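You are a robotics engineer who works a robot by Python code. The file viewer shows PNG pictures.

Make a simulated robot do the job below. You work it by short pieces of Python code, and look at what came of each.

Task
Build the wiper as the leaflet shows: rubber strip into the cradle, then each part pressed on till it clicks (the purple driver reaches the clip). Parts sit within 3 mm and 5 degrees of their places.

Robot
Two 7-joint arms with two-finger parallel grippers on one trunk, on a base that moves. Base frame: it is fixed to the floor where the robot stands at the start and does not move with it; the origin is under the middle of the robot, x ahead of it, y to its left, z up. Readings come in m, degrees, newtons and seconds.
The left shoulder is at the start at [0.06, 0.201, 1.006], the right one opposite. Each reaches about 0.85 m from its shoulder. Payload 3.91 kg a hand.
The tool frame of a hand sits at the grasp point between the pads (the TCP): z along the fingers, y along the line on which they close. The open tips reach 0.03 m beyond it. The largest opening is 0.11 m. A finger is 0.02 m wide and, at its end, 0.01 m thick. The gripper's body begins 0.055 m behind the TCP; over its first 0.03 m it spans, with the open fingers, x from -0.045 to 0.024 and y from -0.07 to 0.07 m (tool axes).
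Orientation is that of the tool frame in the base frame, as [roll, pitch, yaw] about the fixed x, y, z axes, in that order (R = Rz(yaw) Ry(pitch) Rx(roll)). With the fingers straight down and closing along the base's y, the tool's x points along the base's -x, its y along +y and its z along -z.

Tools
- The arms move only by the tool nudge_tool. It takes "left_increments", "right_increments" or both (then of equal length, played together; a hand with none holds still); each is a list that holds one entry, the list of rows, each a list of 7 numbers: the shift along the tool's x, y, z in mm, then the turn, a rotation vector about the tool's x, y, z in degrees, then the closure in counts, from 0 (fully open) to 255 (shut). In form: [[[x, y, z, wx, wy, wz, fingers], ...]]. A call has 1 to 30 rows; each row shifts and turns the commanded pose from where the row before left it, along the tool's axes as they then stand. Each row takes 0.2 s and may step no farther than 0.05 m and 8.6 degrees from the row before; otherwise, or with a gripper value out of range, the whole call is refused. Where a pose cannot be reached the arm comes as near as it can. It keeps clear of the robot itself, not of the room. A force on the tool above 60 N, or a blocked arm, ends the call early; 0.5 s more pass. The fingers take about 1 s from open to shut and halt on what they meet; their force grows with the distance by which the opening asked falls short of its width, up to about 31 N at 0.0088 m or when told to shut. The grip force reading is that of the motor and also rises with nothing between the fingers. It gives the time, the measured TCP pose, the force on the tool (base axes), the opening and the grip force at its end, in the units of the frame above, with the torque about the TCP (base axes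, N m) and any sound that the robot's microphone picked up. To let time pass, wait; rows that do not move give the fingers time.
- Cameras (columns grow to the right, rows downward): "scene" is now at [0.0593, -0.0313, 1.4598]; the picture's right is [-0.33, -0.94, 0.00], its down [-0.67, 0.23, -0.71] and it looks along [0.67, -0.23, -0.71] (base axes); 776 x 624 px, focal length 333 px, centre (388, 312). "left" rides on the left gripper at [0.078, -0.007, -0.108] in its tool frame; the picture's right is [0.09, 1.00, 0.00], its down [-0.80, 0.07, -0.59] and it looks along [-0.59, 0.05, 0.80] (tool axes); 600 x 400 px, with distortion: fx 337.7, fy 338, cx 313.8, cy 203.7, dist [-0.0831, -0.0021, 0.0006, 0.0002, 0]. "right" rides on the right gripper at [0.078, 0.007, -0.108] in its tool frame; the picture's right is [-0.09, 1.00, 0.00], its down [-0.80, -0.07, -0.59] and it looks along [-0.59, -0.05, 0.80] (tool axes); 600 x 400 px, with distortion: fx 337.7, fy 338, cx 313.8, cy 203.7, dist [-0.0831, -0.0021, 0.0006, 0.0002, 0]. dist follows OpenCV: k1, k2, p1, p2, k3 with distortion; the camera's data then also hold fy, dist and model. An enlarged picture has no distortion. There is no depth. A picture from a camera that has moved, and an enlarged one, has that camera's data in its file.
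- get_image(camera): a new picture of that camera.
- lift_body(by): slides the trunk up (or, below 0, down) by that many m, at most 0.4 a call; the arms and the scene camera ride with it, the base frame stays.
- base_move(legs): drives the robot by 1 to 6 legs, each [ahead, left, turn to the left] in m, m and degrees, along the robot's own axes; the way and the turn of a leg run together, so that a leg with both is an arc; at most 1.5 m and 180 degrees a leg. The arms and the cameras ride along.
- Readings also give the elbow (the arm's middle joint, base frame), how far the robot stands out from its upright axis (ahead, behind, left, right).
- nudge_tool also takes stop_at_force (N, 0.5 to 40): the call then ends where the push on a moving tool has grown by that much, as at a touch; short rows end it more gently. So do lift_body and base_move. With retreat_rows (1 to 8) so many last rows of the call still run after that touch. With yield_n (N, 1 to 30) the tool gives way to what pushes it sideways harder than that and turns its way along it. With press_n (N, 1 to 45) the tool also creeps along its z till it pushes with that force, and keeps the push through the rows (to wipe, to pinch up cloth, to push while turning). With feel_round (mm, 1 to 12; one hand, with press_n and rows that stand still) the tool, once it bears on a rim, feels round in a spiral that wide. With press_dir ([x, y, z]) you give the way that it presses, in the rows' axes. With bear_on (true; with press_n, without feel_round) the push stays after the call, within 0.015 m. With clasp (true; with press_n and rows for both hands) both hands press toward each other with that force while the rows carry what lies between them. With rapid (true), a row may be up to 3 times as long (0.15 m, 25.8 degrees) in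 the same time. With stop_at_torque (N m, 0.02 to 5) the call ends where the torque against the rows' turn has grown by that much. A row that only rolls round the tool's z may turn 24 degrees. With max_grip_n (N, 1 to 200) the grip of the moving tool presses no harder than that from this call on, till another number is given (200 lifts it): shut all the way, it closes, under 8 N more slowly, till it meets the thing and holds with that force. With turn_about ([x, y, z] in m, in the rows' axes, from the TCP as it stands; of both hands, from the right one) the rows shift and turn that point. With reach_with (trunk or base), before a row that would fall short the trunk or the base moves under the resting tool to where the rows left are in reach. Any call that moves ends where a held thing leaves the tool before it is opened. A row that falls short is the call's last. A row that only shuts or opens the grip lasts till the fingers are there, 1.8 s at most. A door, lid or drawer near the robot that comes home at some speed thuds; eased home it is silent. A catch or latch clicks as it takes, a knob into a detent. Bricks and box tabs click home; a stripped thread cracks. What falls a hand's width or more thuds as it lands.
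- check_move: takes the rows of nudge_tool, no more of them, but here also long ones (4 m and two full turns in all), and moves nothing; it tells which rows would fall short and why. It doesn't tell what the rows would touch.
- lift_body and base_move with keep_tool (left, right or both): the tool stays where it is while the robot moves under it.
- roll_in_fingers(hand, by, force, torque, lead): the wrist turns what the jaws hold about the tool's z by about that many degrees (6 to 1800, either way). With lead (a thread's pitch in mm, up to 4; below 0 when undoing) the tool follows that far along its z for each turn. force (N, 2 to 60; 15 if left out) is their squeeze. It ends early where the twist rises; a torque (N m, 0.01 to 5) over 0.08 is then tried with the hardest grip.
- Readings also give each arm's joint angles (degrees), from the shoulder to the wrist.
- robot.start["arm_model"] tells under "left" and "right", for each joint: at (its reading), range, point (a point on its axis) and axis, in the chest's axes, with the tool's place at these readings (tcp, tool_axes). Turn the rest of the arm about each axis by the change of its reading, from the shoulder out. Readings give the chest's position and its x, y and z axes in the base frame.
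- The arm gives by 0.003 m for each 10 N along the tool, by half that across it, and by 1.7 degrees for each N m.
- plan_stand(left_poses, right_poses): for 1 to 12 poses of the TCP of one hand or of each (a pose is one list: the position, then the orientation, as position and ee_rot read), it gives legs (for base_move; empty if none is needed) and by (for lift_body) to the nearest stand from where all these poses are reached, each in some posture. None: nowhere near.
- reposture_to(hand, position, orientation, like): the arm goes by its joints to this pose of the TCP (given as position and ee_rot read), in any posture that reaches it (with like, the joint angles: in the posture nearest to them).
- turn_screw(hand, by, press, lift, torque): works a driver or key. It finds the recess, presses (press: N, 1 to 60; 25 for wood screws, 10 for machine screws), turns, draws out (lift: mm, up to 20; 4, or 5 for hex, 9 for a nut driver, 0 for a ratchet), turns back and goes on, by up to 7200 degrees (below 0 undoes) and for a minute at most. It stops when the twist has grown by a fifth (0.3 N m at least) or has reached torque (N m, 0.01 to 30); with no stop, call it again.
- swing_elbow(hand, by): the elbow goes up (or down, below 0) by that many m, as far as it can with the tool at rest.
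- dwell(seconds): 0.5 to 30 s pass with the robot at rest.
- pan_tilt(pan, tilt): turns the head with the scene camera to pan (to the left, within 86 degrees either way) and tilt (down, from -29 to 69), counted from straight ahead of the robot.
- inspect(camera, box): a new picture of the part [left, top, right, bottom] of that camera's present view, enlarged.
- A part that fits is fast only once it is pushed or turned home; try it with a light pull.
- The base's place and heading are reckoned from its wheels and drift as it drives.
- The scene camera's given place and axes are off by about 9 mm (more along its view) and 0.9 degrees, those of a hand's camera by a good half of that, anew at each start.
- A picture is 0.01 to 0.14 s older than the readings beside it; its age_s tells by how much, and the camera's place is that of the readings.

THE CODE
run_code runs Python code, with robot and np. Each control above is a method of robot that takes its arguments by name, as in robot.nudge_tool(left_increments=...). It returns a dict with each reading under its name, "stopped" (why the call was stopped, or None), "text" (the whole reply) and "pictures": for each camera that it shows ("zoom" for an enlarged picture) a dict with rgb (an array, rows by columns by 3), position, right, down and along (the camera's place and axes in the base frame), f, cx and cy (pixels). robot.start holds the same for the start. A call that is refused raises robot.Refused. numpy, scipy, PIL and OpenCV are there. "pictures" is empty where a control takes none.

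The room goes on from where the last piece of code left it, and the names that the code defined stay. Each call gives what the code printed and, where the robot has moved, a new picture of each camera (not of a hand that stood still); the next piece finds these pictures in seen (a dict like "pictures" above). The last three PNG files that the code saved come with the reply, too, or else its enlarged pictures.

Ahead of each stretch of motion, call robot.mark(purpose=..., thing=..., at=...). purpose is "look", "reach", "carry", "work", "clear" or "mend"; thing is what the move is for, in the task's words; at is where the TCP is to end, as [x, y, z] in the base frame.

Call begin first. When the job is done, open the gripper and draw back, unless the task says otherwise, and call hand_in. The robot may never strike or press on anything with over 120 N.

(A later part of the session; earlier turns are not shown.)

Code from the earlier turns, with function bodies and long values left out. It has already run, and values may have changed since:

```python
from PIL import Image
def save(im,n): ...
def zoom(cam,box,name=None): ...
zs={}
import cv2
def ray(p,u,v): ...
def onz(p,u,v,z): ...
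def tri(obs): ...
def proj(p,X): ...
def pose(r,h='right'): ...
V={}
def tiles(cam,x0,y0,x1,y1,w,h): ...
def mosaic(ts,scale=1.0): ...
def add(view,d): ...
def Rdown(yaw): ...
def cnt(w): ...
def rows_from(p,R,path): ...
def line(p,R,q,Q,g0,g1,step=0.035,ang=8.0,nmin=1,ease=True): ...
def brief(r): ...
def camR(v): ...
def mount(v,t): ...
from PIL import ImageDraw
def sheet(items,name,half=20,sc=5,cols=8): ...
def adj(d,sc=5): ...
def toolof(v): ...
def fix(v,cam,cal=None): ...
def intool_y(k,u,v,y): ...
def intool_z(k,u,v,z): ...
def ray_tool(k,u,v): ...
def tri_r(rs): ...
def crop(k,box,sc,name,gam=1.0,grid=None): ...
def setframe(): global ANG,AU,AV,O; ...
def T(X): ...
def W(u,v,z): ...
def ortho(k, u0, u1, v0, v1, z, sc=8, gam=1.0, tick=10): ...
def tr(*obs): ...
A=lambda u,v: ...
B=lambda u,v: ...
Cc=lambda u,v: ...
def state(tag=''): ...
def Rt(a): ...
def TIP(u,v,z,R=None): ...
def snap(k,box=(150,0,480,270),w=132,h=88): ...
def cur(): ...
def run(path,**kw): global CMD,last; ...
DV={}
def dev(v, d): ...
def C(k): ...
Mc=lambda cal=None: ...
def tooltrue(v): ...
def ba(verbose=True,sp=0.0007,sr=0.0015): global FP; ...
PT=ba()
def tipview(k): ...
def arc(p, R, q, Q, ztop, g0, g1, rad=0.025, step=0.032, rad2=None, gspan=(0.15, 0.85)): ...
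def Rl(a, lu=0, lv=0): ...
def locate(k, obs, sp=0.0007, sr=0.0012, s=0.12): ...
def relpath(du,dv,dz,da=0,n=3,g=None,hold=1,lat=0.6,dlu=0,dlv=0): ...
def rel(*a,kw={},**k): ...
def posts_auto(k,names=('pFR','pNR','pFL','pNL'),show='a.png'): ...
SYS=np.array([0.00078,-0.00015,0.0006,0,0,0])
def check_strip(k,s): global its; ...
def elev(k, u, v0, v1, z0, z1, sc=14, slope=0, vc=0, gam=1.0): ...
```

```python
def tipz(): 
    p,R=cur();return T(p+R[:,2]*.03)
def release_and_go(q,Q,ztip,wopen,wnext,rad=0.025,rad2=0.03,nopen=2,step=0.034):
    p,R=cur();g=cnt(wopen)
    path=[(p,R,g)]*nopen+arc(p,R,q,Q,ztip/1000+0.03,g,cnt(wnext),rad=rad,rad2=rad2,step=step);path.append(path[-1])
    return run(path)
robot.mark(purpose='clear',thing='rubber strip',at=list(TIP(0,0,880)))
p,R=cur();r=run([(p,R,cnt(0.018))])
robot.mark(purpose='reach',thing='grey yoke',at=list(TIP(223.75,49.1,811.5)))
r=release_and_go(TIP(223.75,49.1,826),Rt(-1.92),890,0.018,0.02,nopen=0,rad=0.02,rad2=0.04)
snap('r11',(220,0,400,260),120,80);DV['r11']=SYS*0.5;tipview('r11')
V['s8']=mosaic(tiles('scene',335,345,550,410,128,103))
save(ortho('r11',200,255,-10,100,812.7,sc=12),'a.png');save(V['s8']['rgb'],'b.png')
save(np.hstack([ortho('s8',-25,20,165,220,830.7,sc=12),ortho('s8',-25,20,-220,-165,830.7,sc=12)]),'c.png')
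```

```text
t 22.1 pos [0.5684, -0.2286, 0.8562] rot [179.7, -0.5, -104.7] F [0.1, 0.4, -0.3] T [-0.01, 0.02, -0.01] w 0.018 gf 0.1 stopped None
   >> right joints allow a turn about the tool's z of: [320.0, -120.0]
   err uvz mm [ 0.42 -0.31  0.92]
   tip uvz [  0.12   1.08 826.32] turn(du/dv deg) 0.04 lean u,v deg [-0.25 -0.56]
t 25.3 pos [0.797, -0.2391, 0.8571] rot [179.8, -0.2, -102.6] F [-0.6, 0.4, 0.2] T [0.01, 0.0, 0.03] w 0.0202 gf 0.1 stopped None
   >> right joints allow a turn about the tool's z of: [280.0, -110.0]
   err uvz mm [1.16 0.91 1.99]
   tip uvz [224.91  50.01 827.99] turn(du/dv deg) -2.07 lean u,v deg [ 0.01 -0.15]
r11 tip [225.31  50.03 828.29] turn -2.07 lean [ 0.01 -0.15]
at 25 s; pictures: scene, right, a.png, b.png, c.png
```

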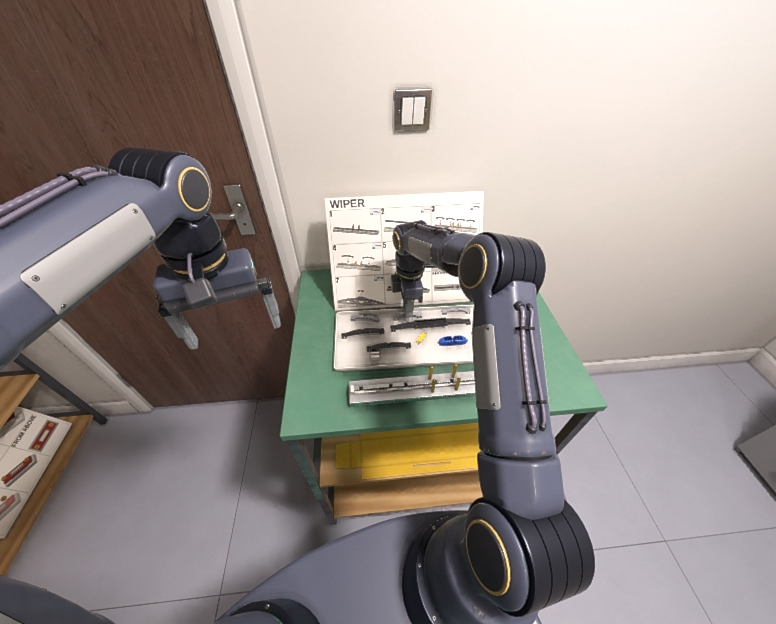

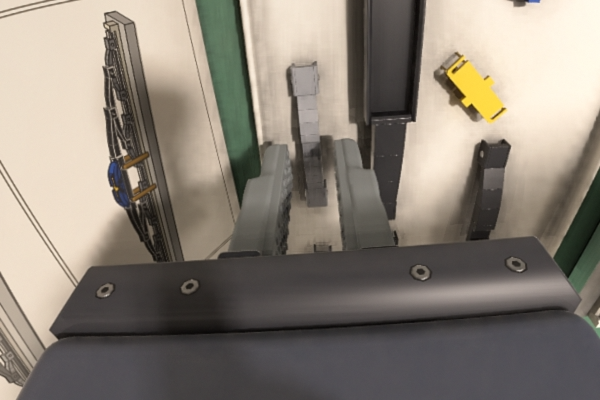

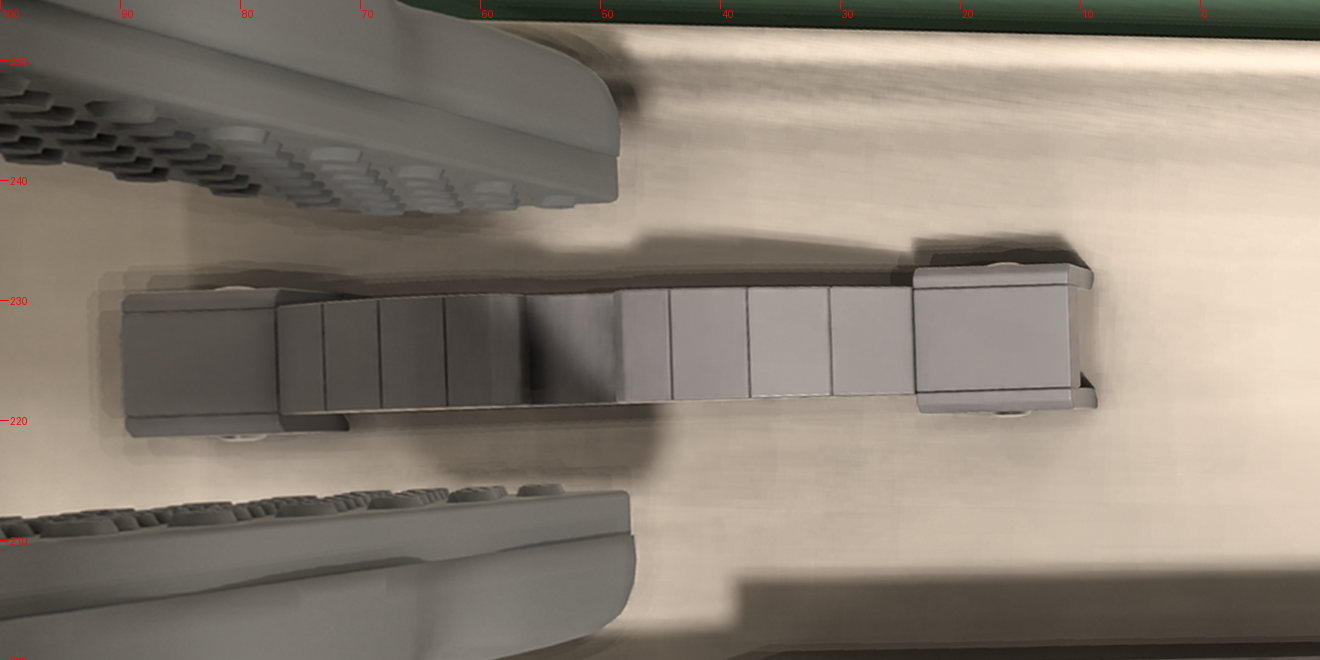

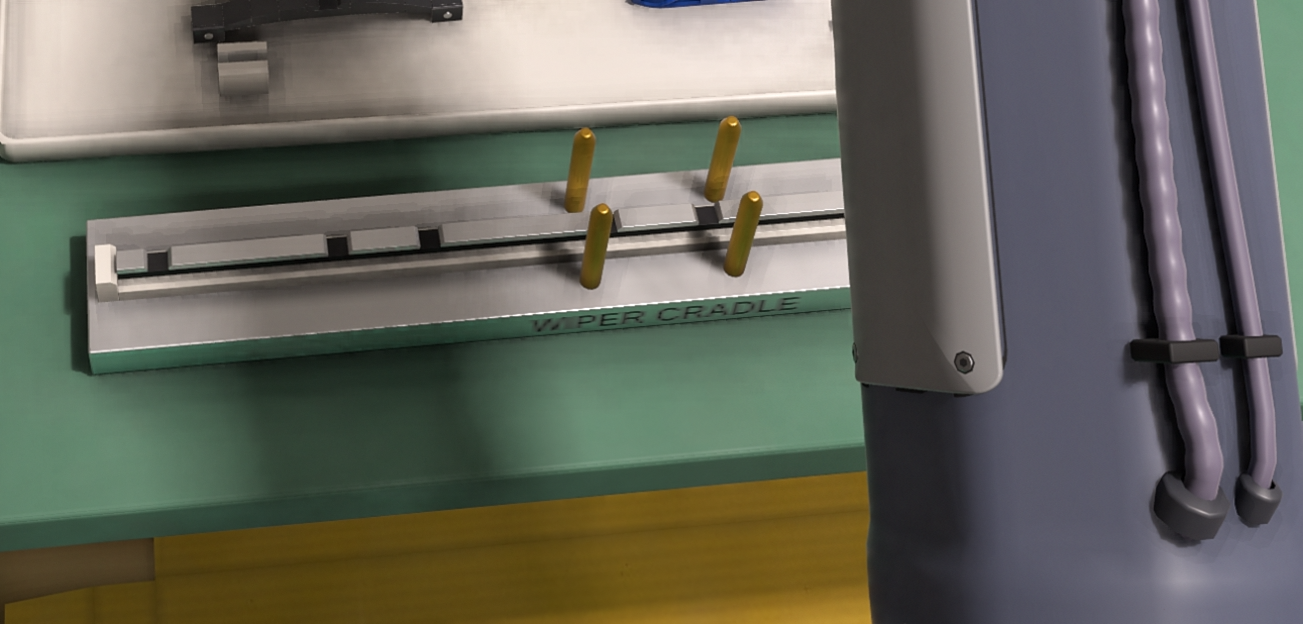

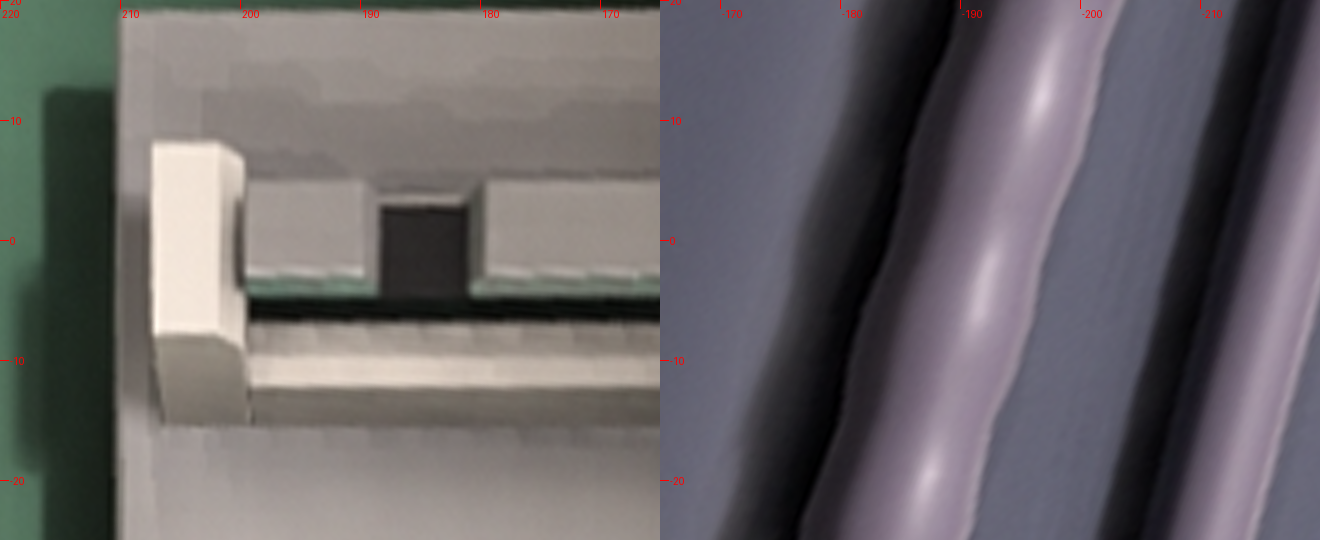

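```python
def grasp(du,dv,dz,da=0,w=0.016,n=3,**k):
    path=relpath(du,dv,dz,da,n=n,g=cnt(w),hold=1,**k);path+=[(path[-1][0],path[-1][1],255)]
    return run(path)
r=grasp(0.5,-0.3,-15,0.1)
def toolortho(k,z,x0=-60,x1=60,y=12,sc=12,gam=1.0):
    # plane at tool z (mm), picture: left = tool -x (to the left in the room), up = tool -y (away)
    v=fix(V[k],'r');mp,mr=Mc();H=int(2*y*sc);Wd=int((x1-x0)*sc)
    xx=x0+(np.arange(Wd)+0.5)/sc;yy=-y+(np.arange(H)+0.5)/sc
    X=(np.stack(np.broadcast_arrays(xx[None,:],yy[:,None],np.array(z*1.0)),-1)/1000-mp)@mr
    mx=v['cx']+v['f']*X[...,0]/X[...,2]-0.5;my=v['cy']+v['f']*X[...,1]/X[...,2]-0.5
    im=cv2.remap(v['rgb'],mx.astype(np.float32),my.astype(np.float32),cv2.INTER_CUBIC);im=Image.fromarray((255*(im/255.)**gam).astype(np.uint8));d=ImageDraw.Draw(im)
    for a in range(int(np.ceil(x0/10))*10,int(x1)+1,10):
        x=(a-x0)*sc;d.line([x,0,x,8],fill=(255,0,0));d.text((x+2,8),str(a),fill=(255,0,0))
    for a in range(-int(y//5)*5,int(y)+1,5):
        t=(a+y)*sc;d.line([0,t,8,t],fill=(255,0,0));d.text((10,t-5),str(a),fill=(255,0,0))
    return np.array(im)
snap('r12',(255,40,365,240),100,67);save(toolortho('r12',28.8,-50,50,sc=14),'a.png');save(V['r12']['rgb'],'b.png')
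```

```text
t 26.7 pos [0.7959, -0.2398, 0.8429] rot [-179.9, -0.1, -102.8] F [0.0, 0.4, 1.8] T [-0.04, 0.05, -0.03] w 0.0085 gf 30.9 stopped None
   >> right joints allow a turn about the tool's z of: [280.0, -110.0]
   err uvz mm [-0.23 -0.96  0.43]
   tip uvz [225.18  48.74 813.42] turn(du/dv deg) -2.1 lean u,v deg [ 0.22 -0.15]
at 27 s; pictures: scene, right, a.png, b.png
```

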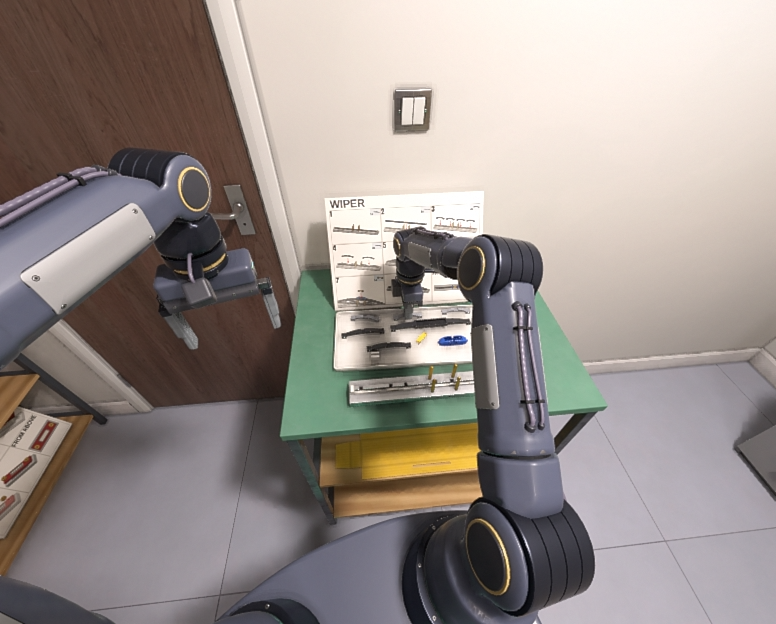

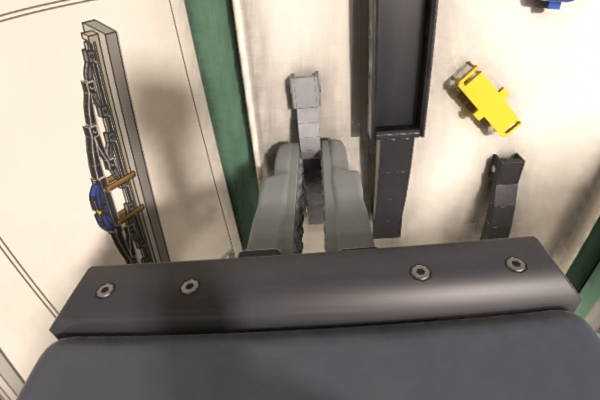

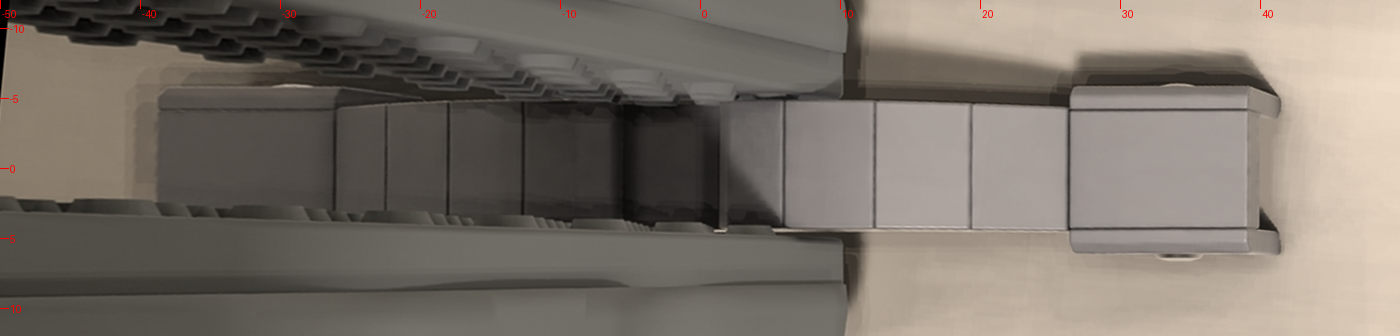

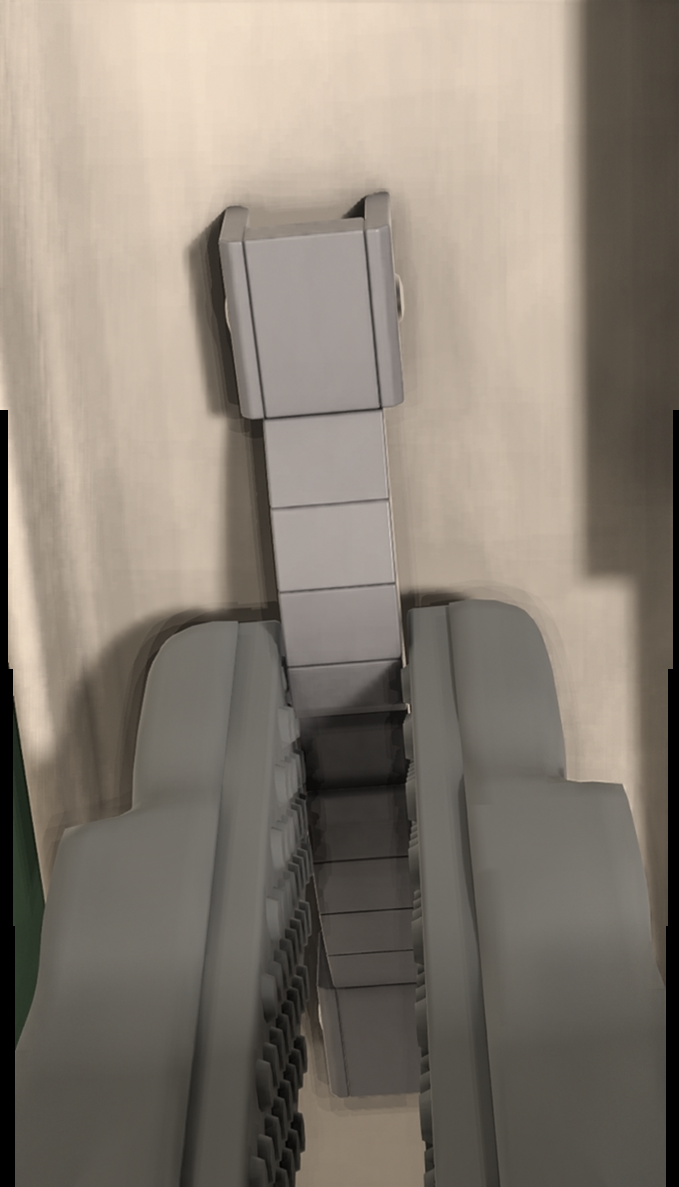

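```python
def carry(q,Q,ztip,rad=0.03,rad2=0.012,step=0.032):
    p,R=cur();path=arc(p,R,q,Q,ztip/1000+0.03,255,255,rad=rad,rad2=rad2,step=step);path+=[path[-1]]
    return run(path)
robot.mark(purpose='carry',thing='grey yoke',at=list(TIP(0.3,52,834)))
r=carry(TIP(0.8,52,845),Rt(0),890,rad=0.05)
snap('r13',(230,0,400,250),100,67);DV['r13']=SYS*0.5;tipview('r13')
its=posts_auto('r13',('pFL','pNL'));save(V['r13']['rgb'],'b.png')
```

```text
t 29.9 pos [0.5807, -0.1787, 0.8732] rot [179.6, 0.0, -104.8] F [0.6, 0.9, 0.4] T [0.01, 0.0, -0.01] w 0.0085 gf 31.1 stopped None
   >> right joints allow a turn about the tool's z of: [310.0, -130.0]
   err uvz mm [-0.39  1.24  0.04]
   tip uvz [  0.41  53.24 845.04] turn(du/dv deg) 0.09 lean u,v deg [-0.3  -0.02]
r13 tip [  0.81  53.27 845.34] turn 0.09 lean [-0.3  -0.02]
at 30 s; pictures: scene, right, a.png, b.png
```

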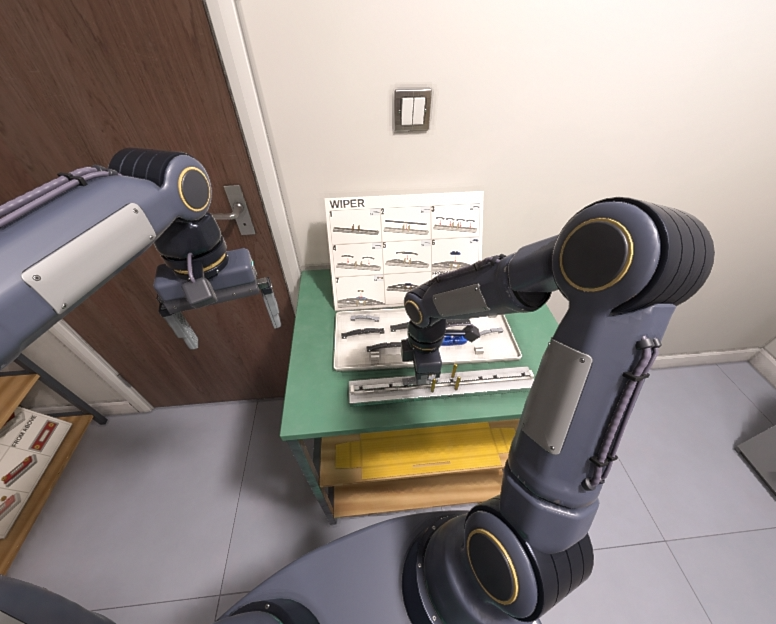

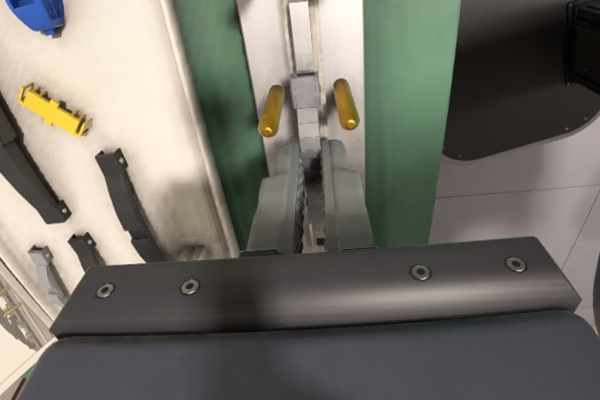

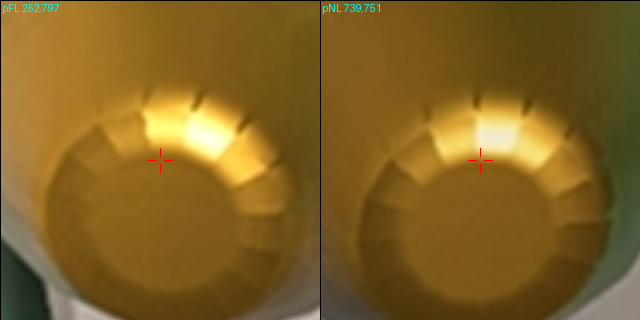

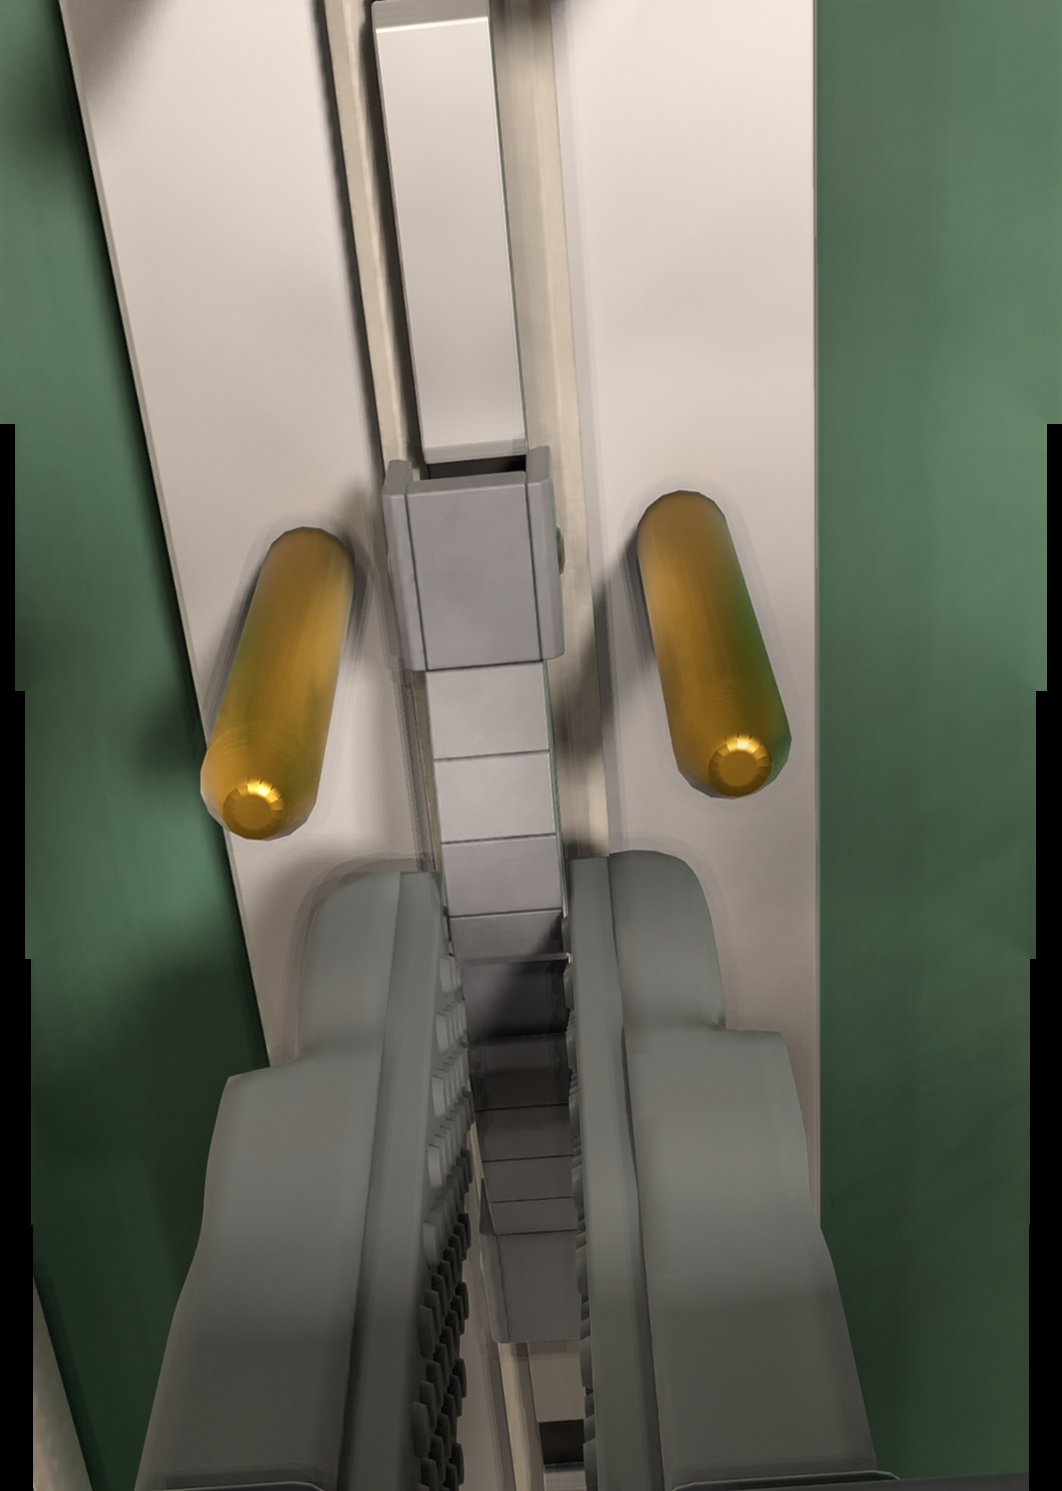

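```python
locate('r13',[(PT['pFL'],its[0][2]+np.array([4,62])/4),(PT['pNL'],its[1][2]+np.array([0,68])/4)])
p,R=tooltrue(C('r13'));t=T(p+R[:,2]*.03)
save(np.vstack([ortho('r13',-12,12,-20,130,831,sc=12),ortho('r13',-12,12,-20,130,t[2]+0.5,sc=12)]),'a.png')
```

```text
r13 dev [ 0.09 -0.9  -0.18] [-0.02 -0.    0.  ] res [-0.02  0.03  0.01 -0.05]
r13 tip [  0.75  52.35 844.84] turn 0.09 lean [-0.29 -0.04]
at 30 s; pictures: a.png
```

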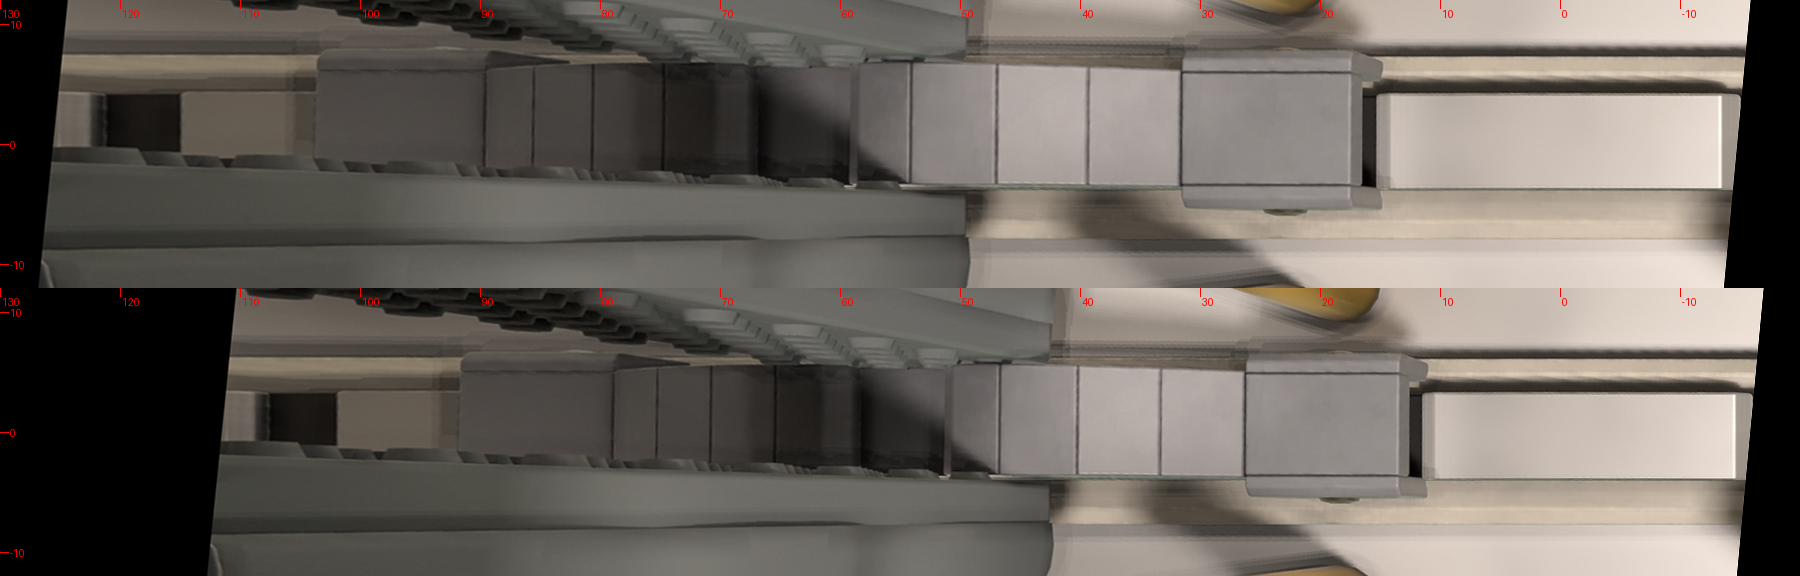

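```python
r=rel(-0.4,-0.1,-14,-0.05,n=8,hold=0,lat=0.3,kw=dict(stop_at_force=5))
snap('r14',(230,30,400,250),100,67);DV['r14']=SYS*0.5;tipview('r14')
its=posts_auto('r14',('pFL','pNL'));save(V['r14']['rgb'],'b.png');zoom('scene',[400,360,450,400],'c.png')
```

```text
t 31.6 pos [0.5807, -0.1789, 0.8661] rot [179.7, -0.1, -104.9] F [0.4, -0.7, 0.0] T [-0.04, -0.01, 0.0] w 0.0085 gf 31.0 stopped stopped in row 6 (right hand): the force on the tool changed by as much as was asked; the commanded pose now lies on the row's line, as far along as the tool got
   >> right joints allow a turn about the tool's z of: [310.0, -130.0] | stopped in row 6 (right hand): the force on the tool changed by as much as was asked; the commanded pose now lies on the row's line, as far along as the tool got
   err uvz mm [-0.42  0.47  5.97]
   tip uvz [ -0.4   53.61 837.01] turn(du/dv deg) -0.06 lean u,v deg [-0.27  0.03]
r14 tip [ -0.01  53.63 837.31] turn -0.06 lean [-0.27  0.03]
at 32 s; pictures: scene, right, a.png, b.png, c.png
```

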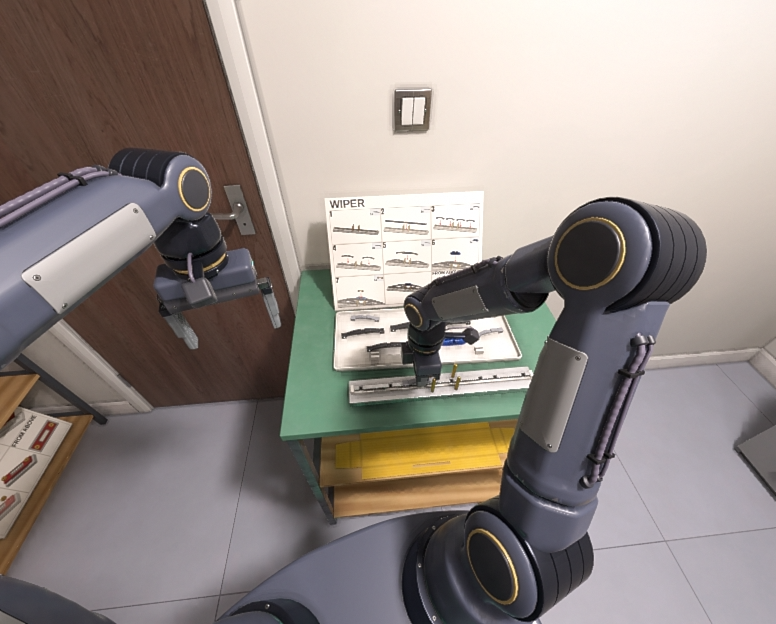

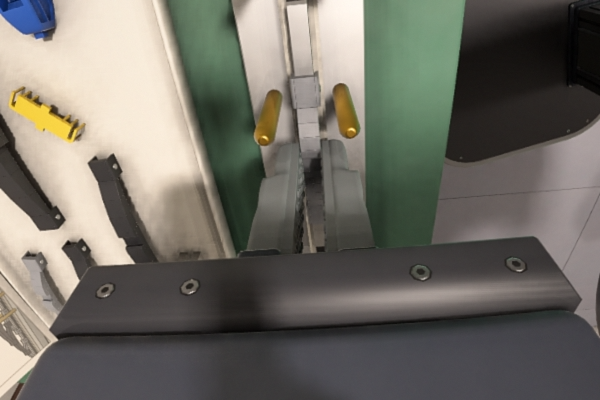

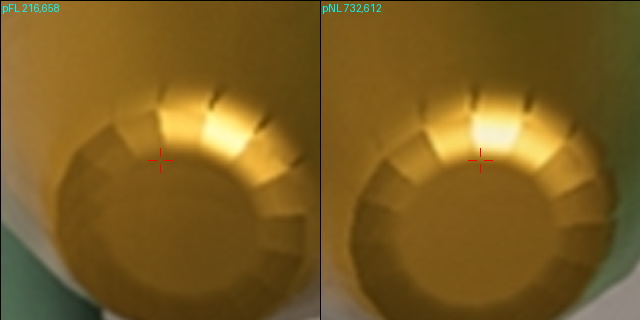

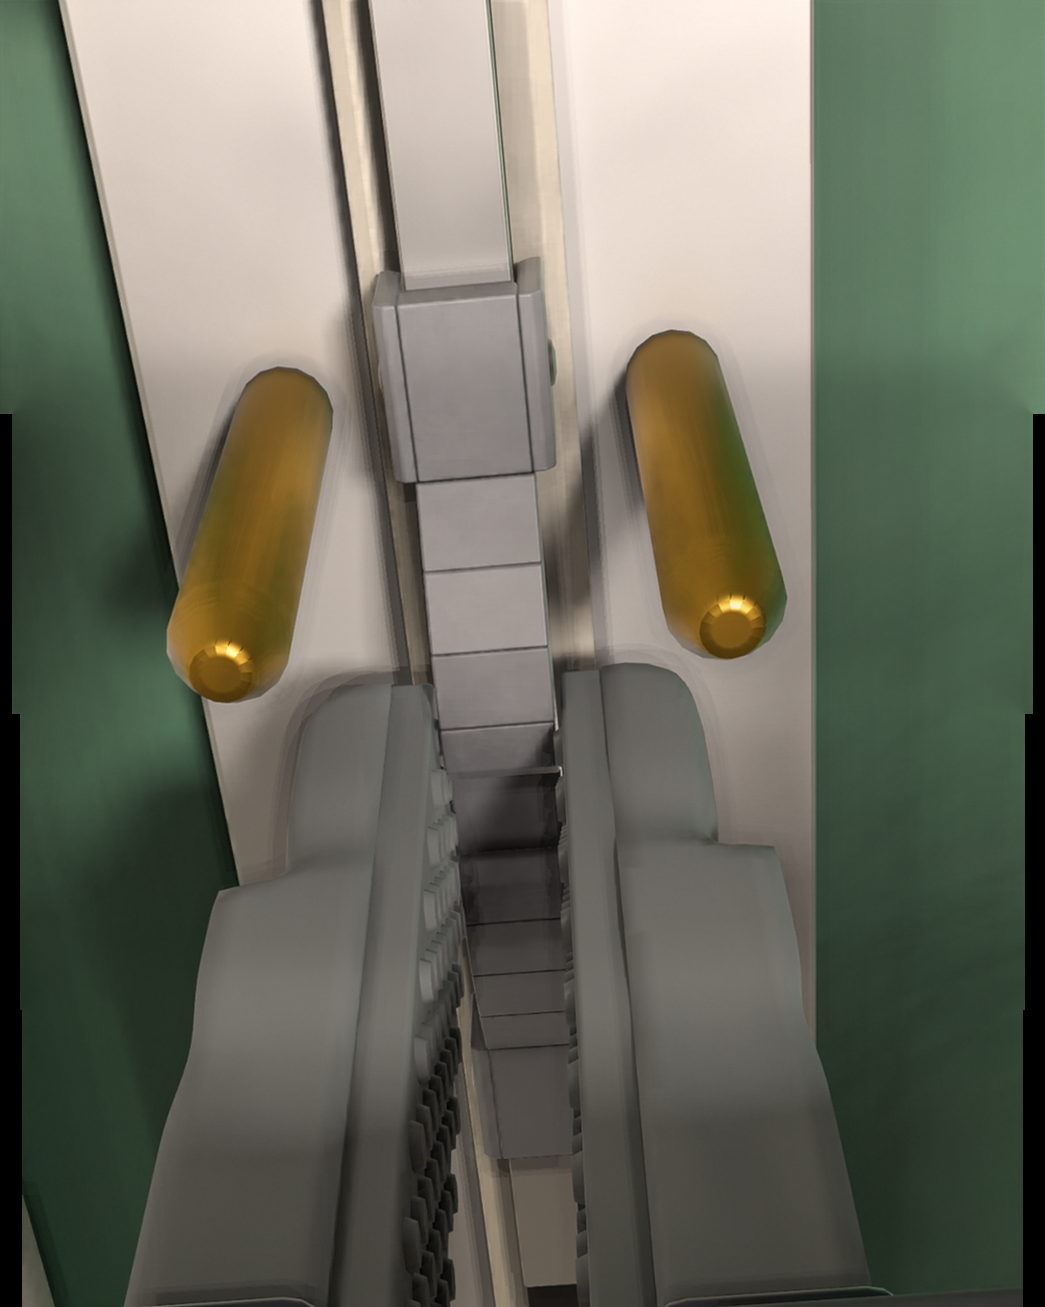

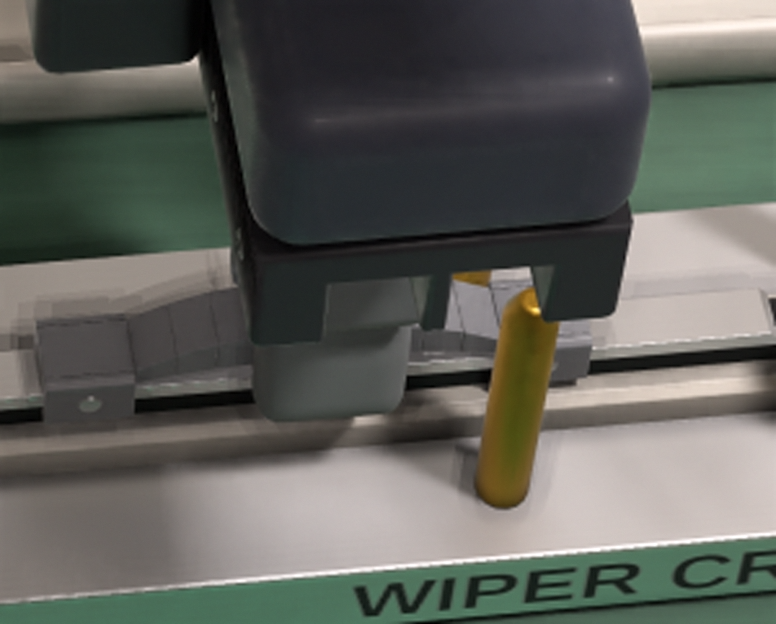

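```python
robot.mark(purpose='work',thing='grey yoke',at=list(TIP(0.3,52.4,834)))
r=rel(0,0,-12,0,n=8,hold=1,kw=dict(stop_at_force=25))
print(r['text'])
snap('r15',(230,30,400,250),100,67);DV['r15']=DV['r13'];tipview('r15')
its=posts_auto('r15',('pFL','pNL'));save(np.vstack([toolortho(k,29.5,-50,50,sc=14) for k in('r14','r15')]),'b.png');zoom('scene',[400,360,450,400],'c.png')
```

```text
t 33.8 pos [0.5807, -0.1796, 0.8654] rot [179.8, -0.3, -104.7] F [-0.7, -0.2, 2.2] T [0.03, 0.01, 0.0] w 0.0085 gf 30.7 stopped stopped in row 9 (right hand): the force on the tool changed by as much as was asked; the commanded pose now lies on the row's line, as far along as the tool got
   >> right joints allow a turn about the tool's z of: [310.0, -130.0] | heard: snap | stopped in row 9 (right hand): the force on the tool changed by as much as was asked; the commanded pose now lies on the row's line, as far along as the tool got
   err uvz mm [ 0.4  -0.79 10.55]
   tip uvz [  0.    52.81 835.55] turn(du/dv deg) -0.12 lean u,v deg [-0.19 -0.16]
time_s: 33.8
left_position: [0.6179, 0.1325, 1.1162]
left_ee_rot: [-180.0, -0.1, 179.9]
left_ft_force: [0.3, -0.2, -0.6]
left_wrist_torque: [-0.01, 0.01, 0.02]
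left_width: 0.1099
left_finger_force: 0.0
left_joint angles: [-29.5, 22.8, 1.5, 77.7, -17.7, 90.1, 32.5]
left_elbow: [0.3532, 0.3024, 1.3223]
right_position: [0.5807, -0.1796, 0.8654]
right_ee_rot: [179.8, -0.3, -104.7]
right_ft_force: [-0.7, -0.2, 2.2]
right_wrist_torque: [0.03, 0.01, 0.0]
right_width: 0.0085
right_finger_force: 30.7
right_joint angles: [-3.5, 24.2, -5.4, 115.3, -26.7, 43.5, -56.8]
right_elbow: [0.3781, -0.2463, 1.2988]
right joints allow a turn about the tool's z of: [310.0, -130.0]
trunk travel left (down, up): [-0.45, 0.14]
robot x, y, heading: [0.1807, 0.0513, -0.1]
stands out: [0.49, 0.287, 0.322, 0.364]
chest position: [0.1808, 0.0547, 1.0061]
chest axes: [[1.0, -0.0023, -0.0015], [0.0023, 1.0, 0.0004], [0.0015, -0.0004, 1.0]]
head pan, tilt: [-19.2, 45.1]
heard: snap
stopped in row 9 (right hand): the force on the tool changed by as much as was asked; the commanded pose now lies on the row's line, as far along as the tool got
r15 tip [  0.34  51.92 835.35] turn -0.12 lean [-0.18 -0.18]
at 34 s; pictures: scene, a.png, b.png, c.png
```

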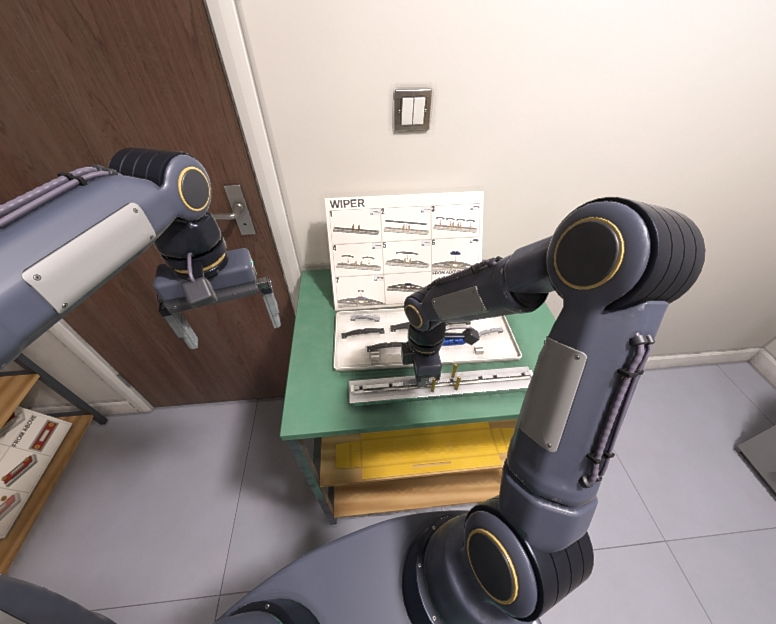

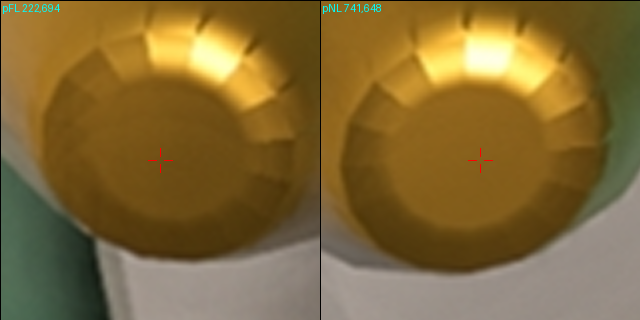

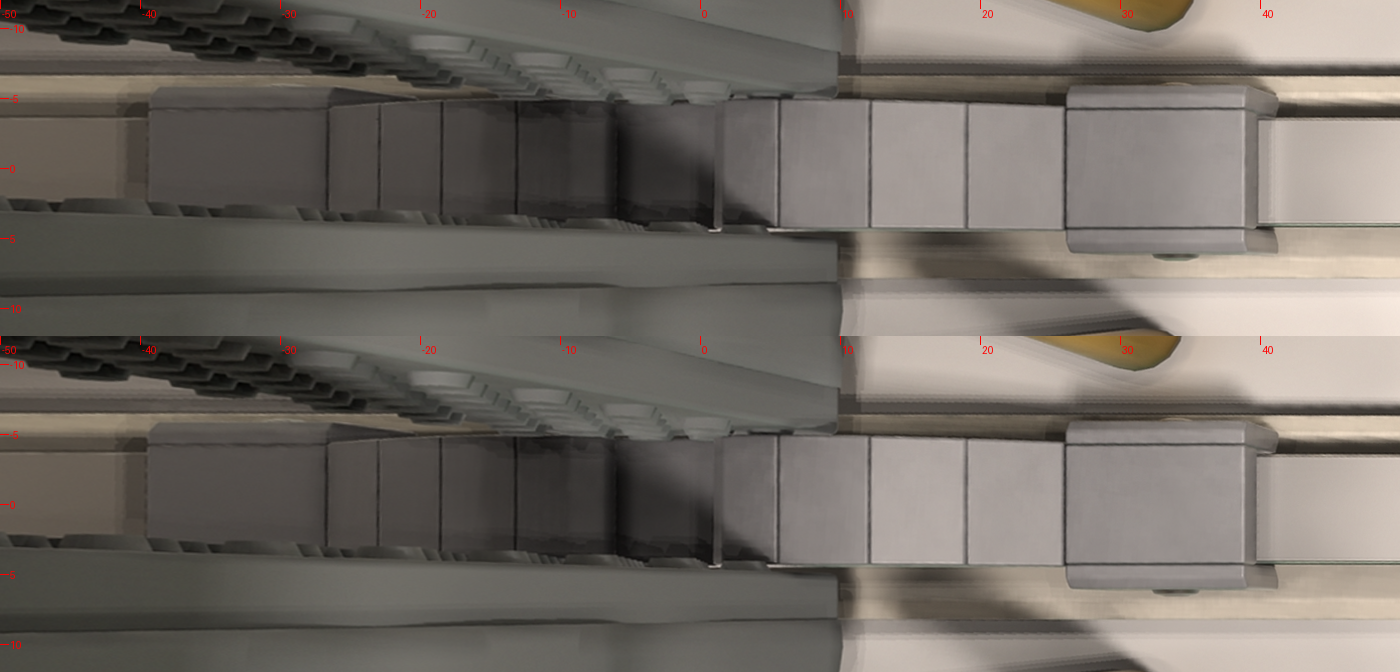

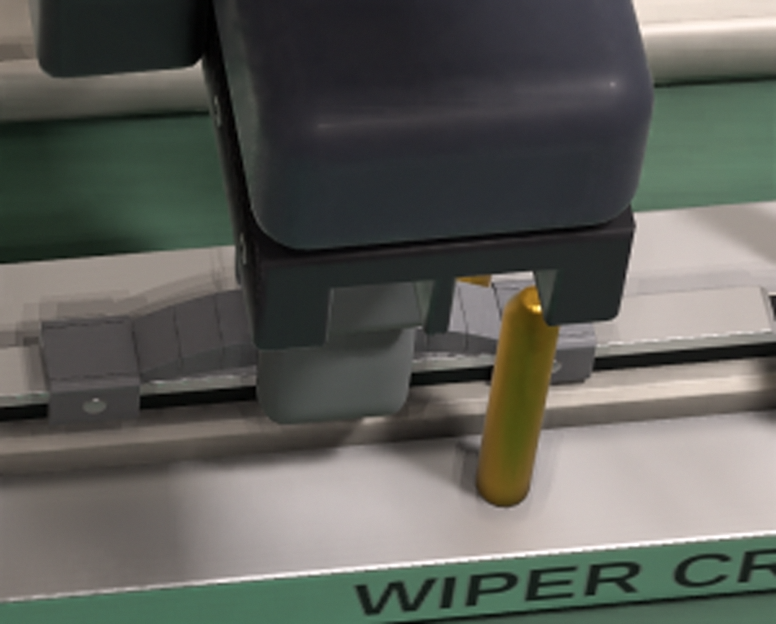

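```python
def letgo(thing,w=0.018):
    p,R=cur();robot.mark(purpose='clear',thing=thing,at=list(p+np.array([0,0,0.02])))
    return run([(p,R,cnt(w))])
letgo('grey yoke')
robot.mark(purpose='reach',thing='grey yoke',at=list(TIP(227.5,165.7,812)))
r=release_and_go(TIP(227.5,165.7,826),Rt(8.83),870,0.018,0.02,nopen=0,rad=0.022,rad2=0.04)
snap('r16',(255,30,365,240),100,67)
V['s9']=mosaic(tiles('scene',335,345,550,410,128,103))
save(toolortho('r16',44,-50,50,y=20,sc=14),'a.png');save(elev('s9',-5.8,0,110,815,850,sc=14),'b.png')
```

```text
t 34.8 pos [0.5806, -0.1796, 0.8651] rot [179.7, -0.3, -104.7] F [0.0, 0.0, 0.2] T [0.0, -0.01, -0.03] w 0.0187 gf 0.0 stopped None
   >> right joints allow a turn about the tool's z of: [310.0, -130.0]
   err uvz mm [-0.06  0.04 -0.3 ]
   tip uvz [ -0.06  52.85 835.26] turn(du/dv deg) -0.11 lean u,v deg [-0.26 -0.16]
t 37.9 pos [0.8306, -0.1295, 0.8569] rot [-179.9, 0.2, -113.7] F [-0.4, -0.8, 0.7] T [0.02, 0.0, 0.0] w 0.0197 gf 0.2 stopped None
   >> right joints allow a turn about the tool's z of: [250.0, -120.0]
   err uvz mm [1.62 0.08 1.2 ]
   tip uvz [229.12 165.78 827.2 ] turn(du/dv deg) 8.8 lean u,v deg [0.19 0.25]
at 38 s; pictures: scene, right, a.png, b.png
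```

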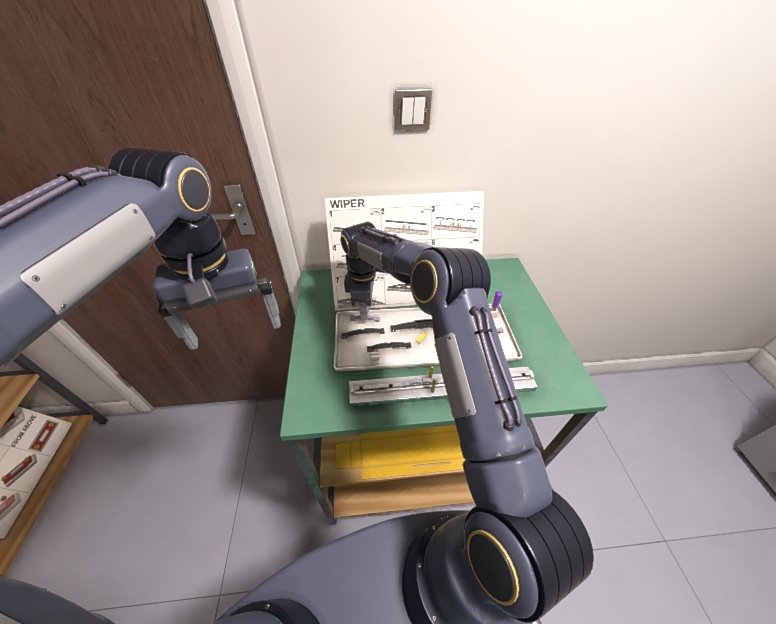

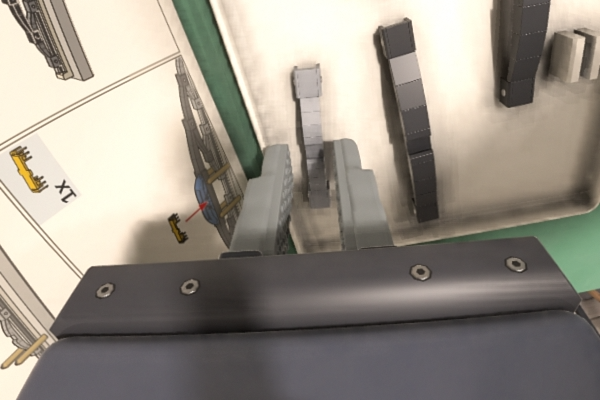

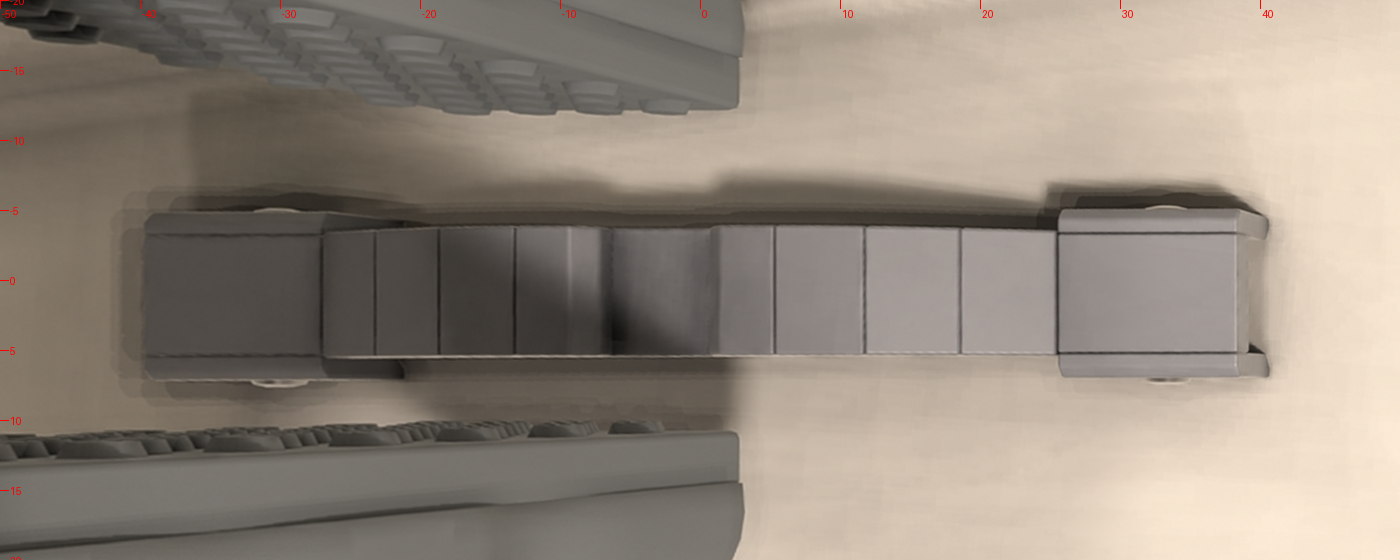

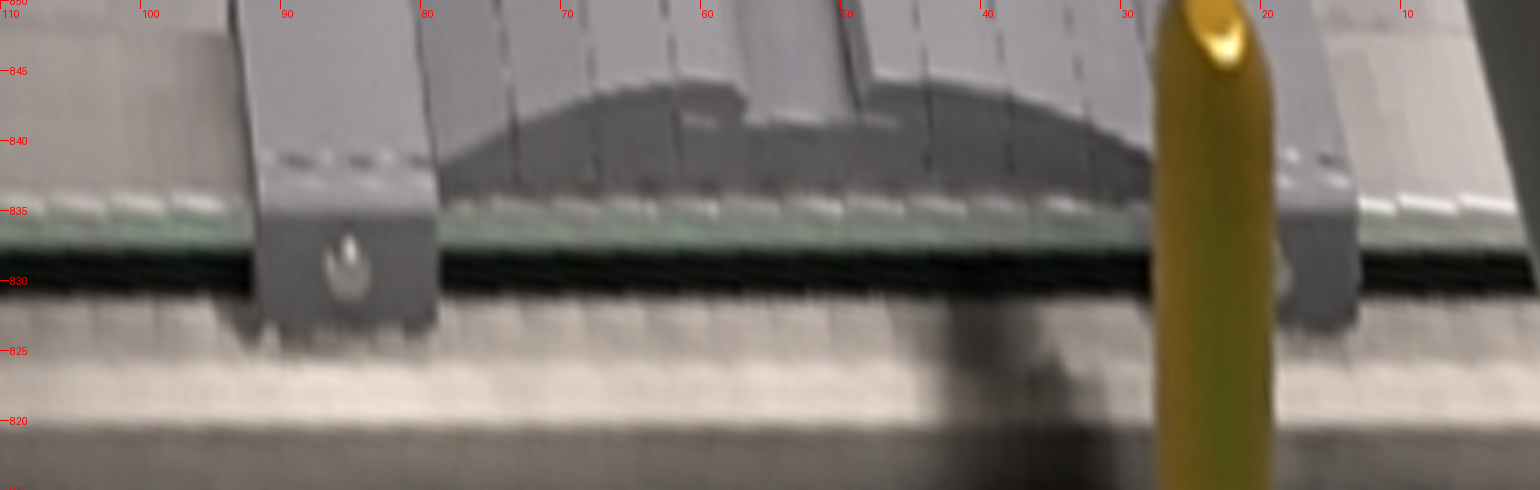

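```python
def t2uv(x,y):
    p,R=cur();d=R[:,0]*x+R[:,1]*y;return d@AU,d@AV
r=grasp(*t2uv(-0.7,1.0),-15.2,0.0)
snap('r17',(255,40,365,240),100,67);save(toolortho('r17',29.2,-50,50,sc=14),'a.png')
```

```text
t 39.4 pos [0.8291, -0.1257, 0.8401] rot [-179.7, 0.1, -113.6] F [0.2, 0.3, 0.0] T [-0.01, 0.01, 0.03] w 0.0086 gf 30.5 stopped None
   >> right joints allow a turn about the tool's z of: [250.0, -130.0]
   err uvz mm [-1.02  1.12 -1.17]
   tip uvz [227.21 167.74 810.82] turn(du/dv deg) 8.81 lean u,v deg [0.48 0.19]
at 39 s; pictures: scene, right, a.png
```

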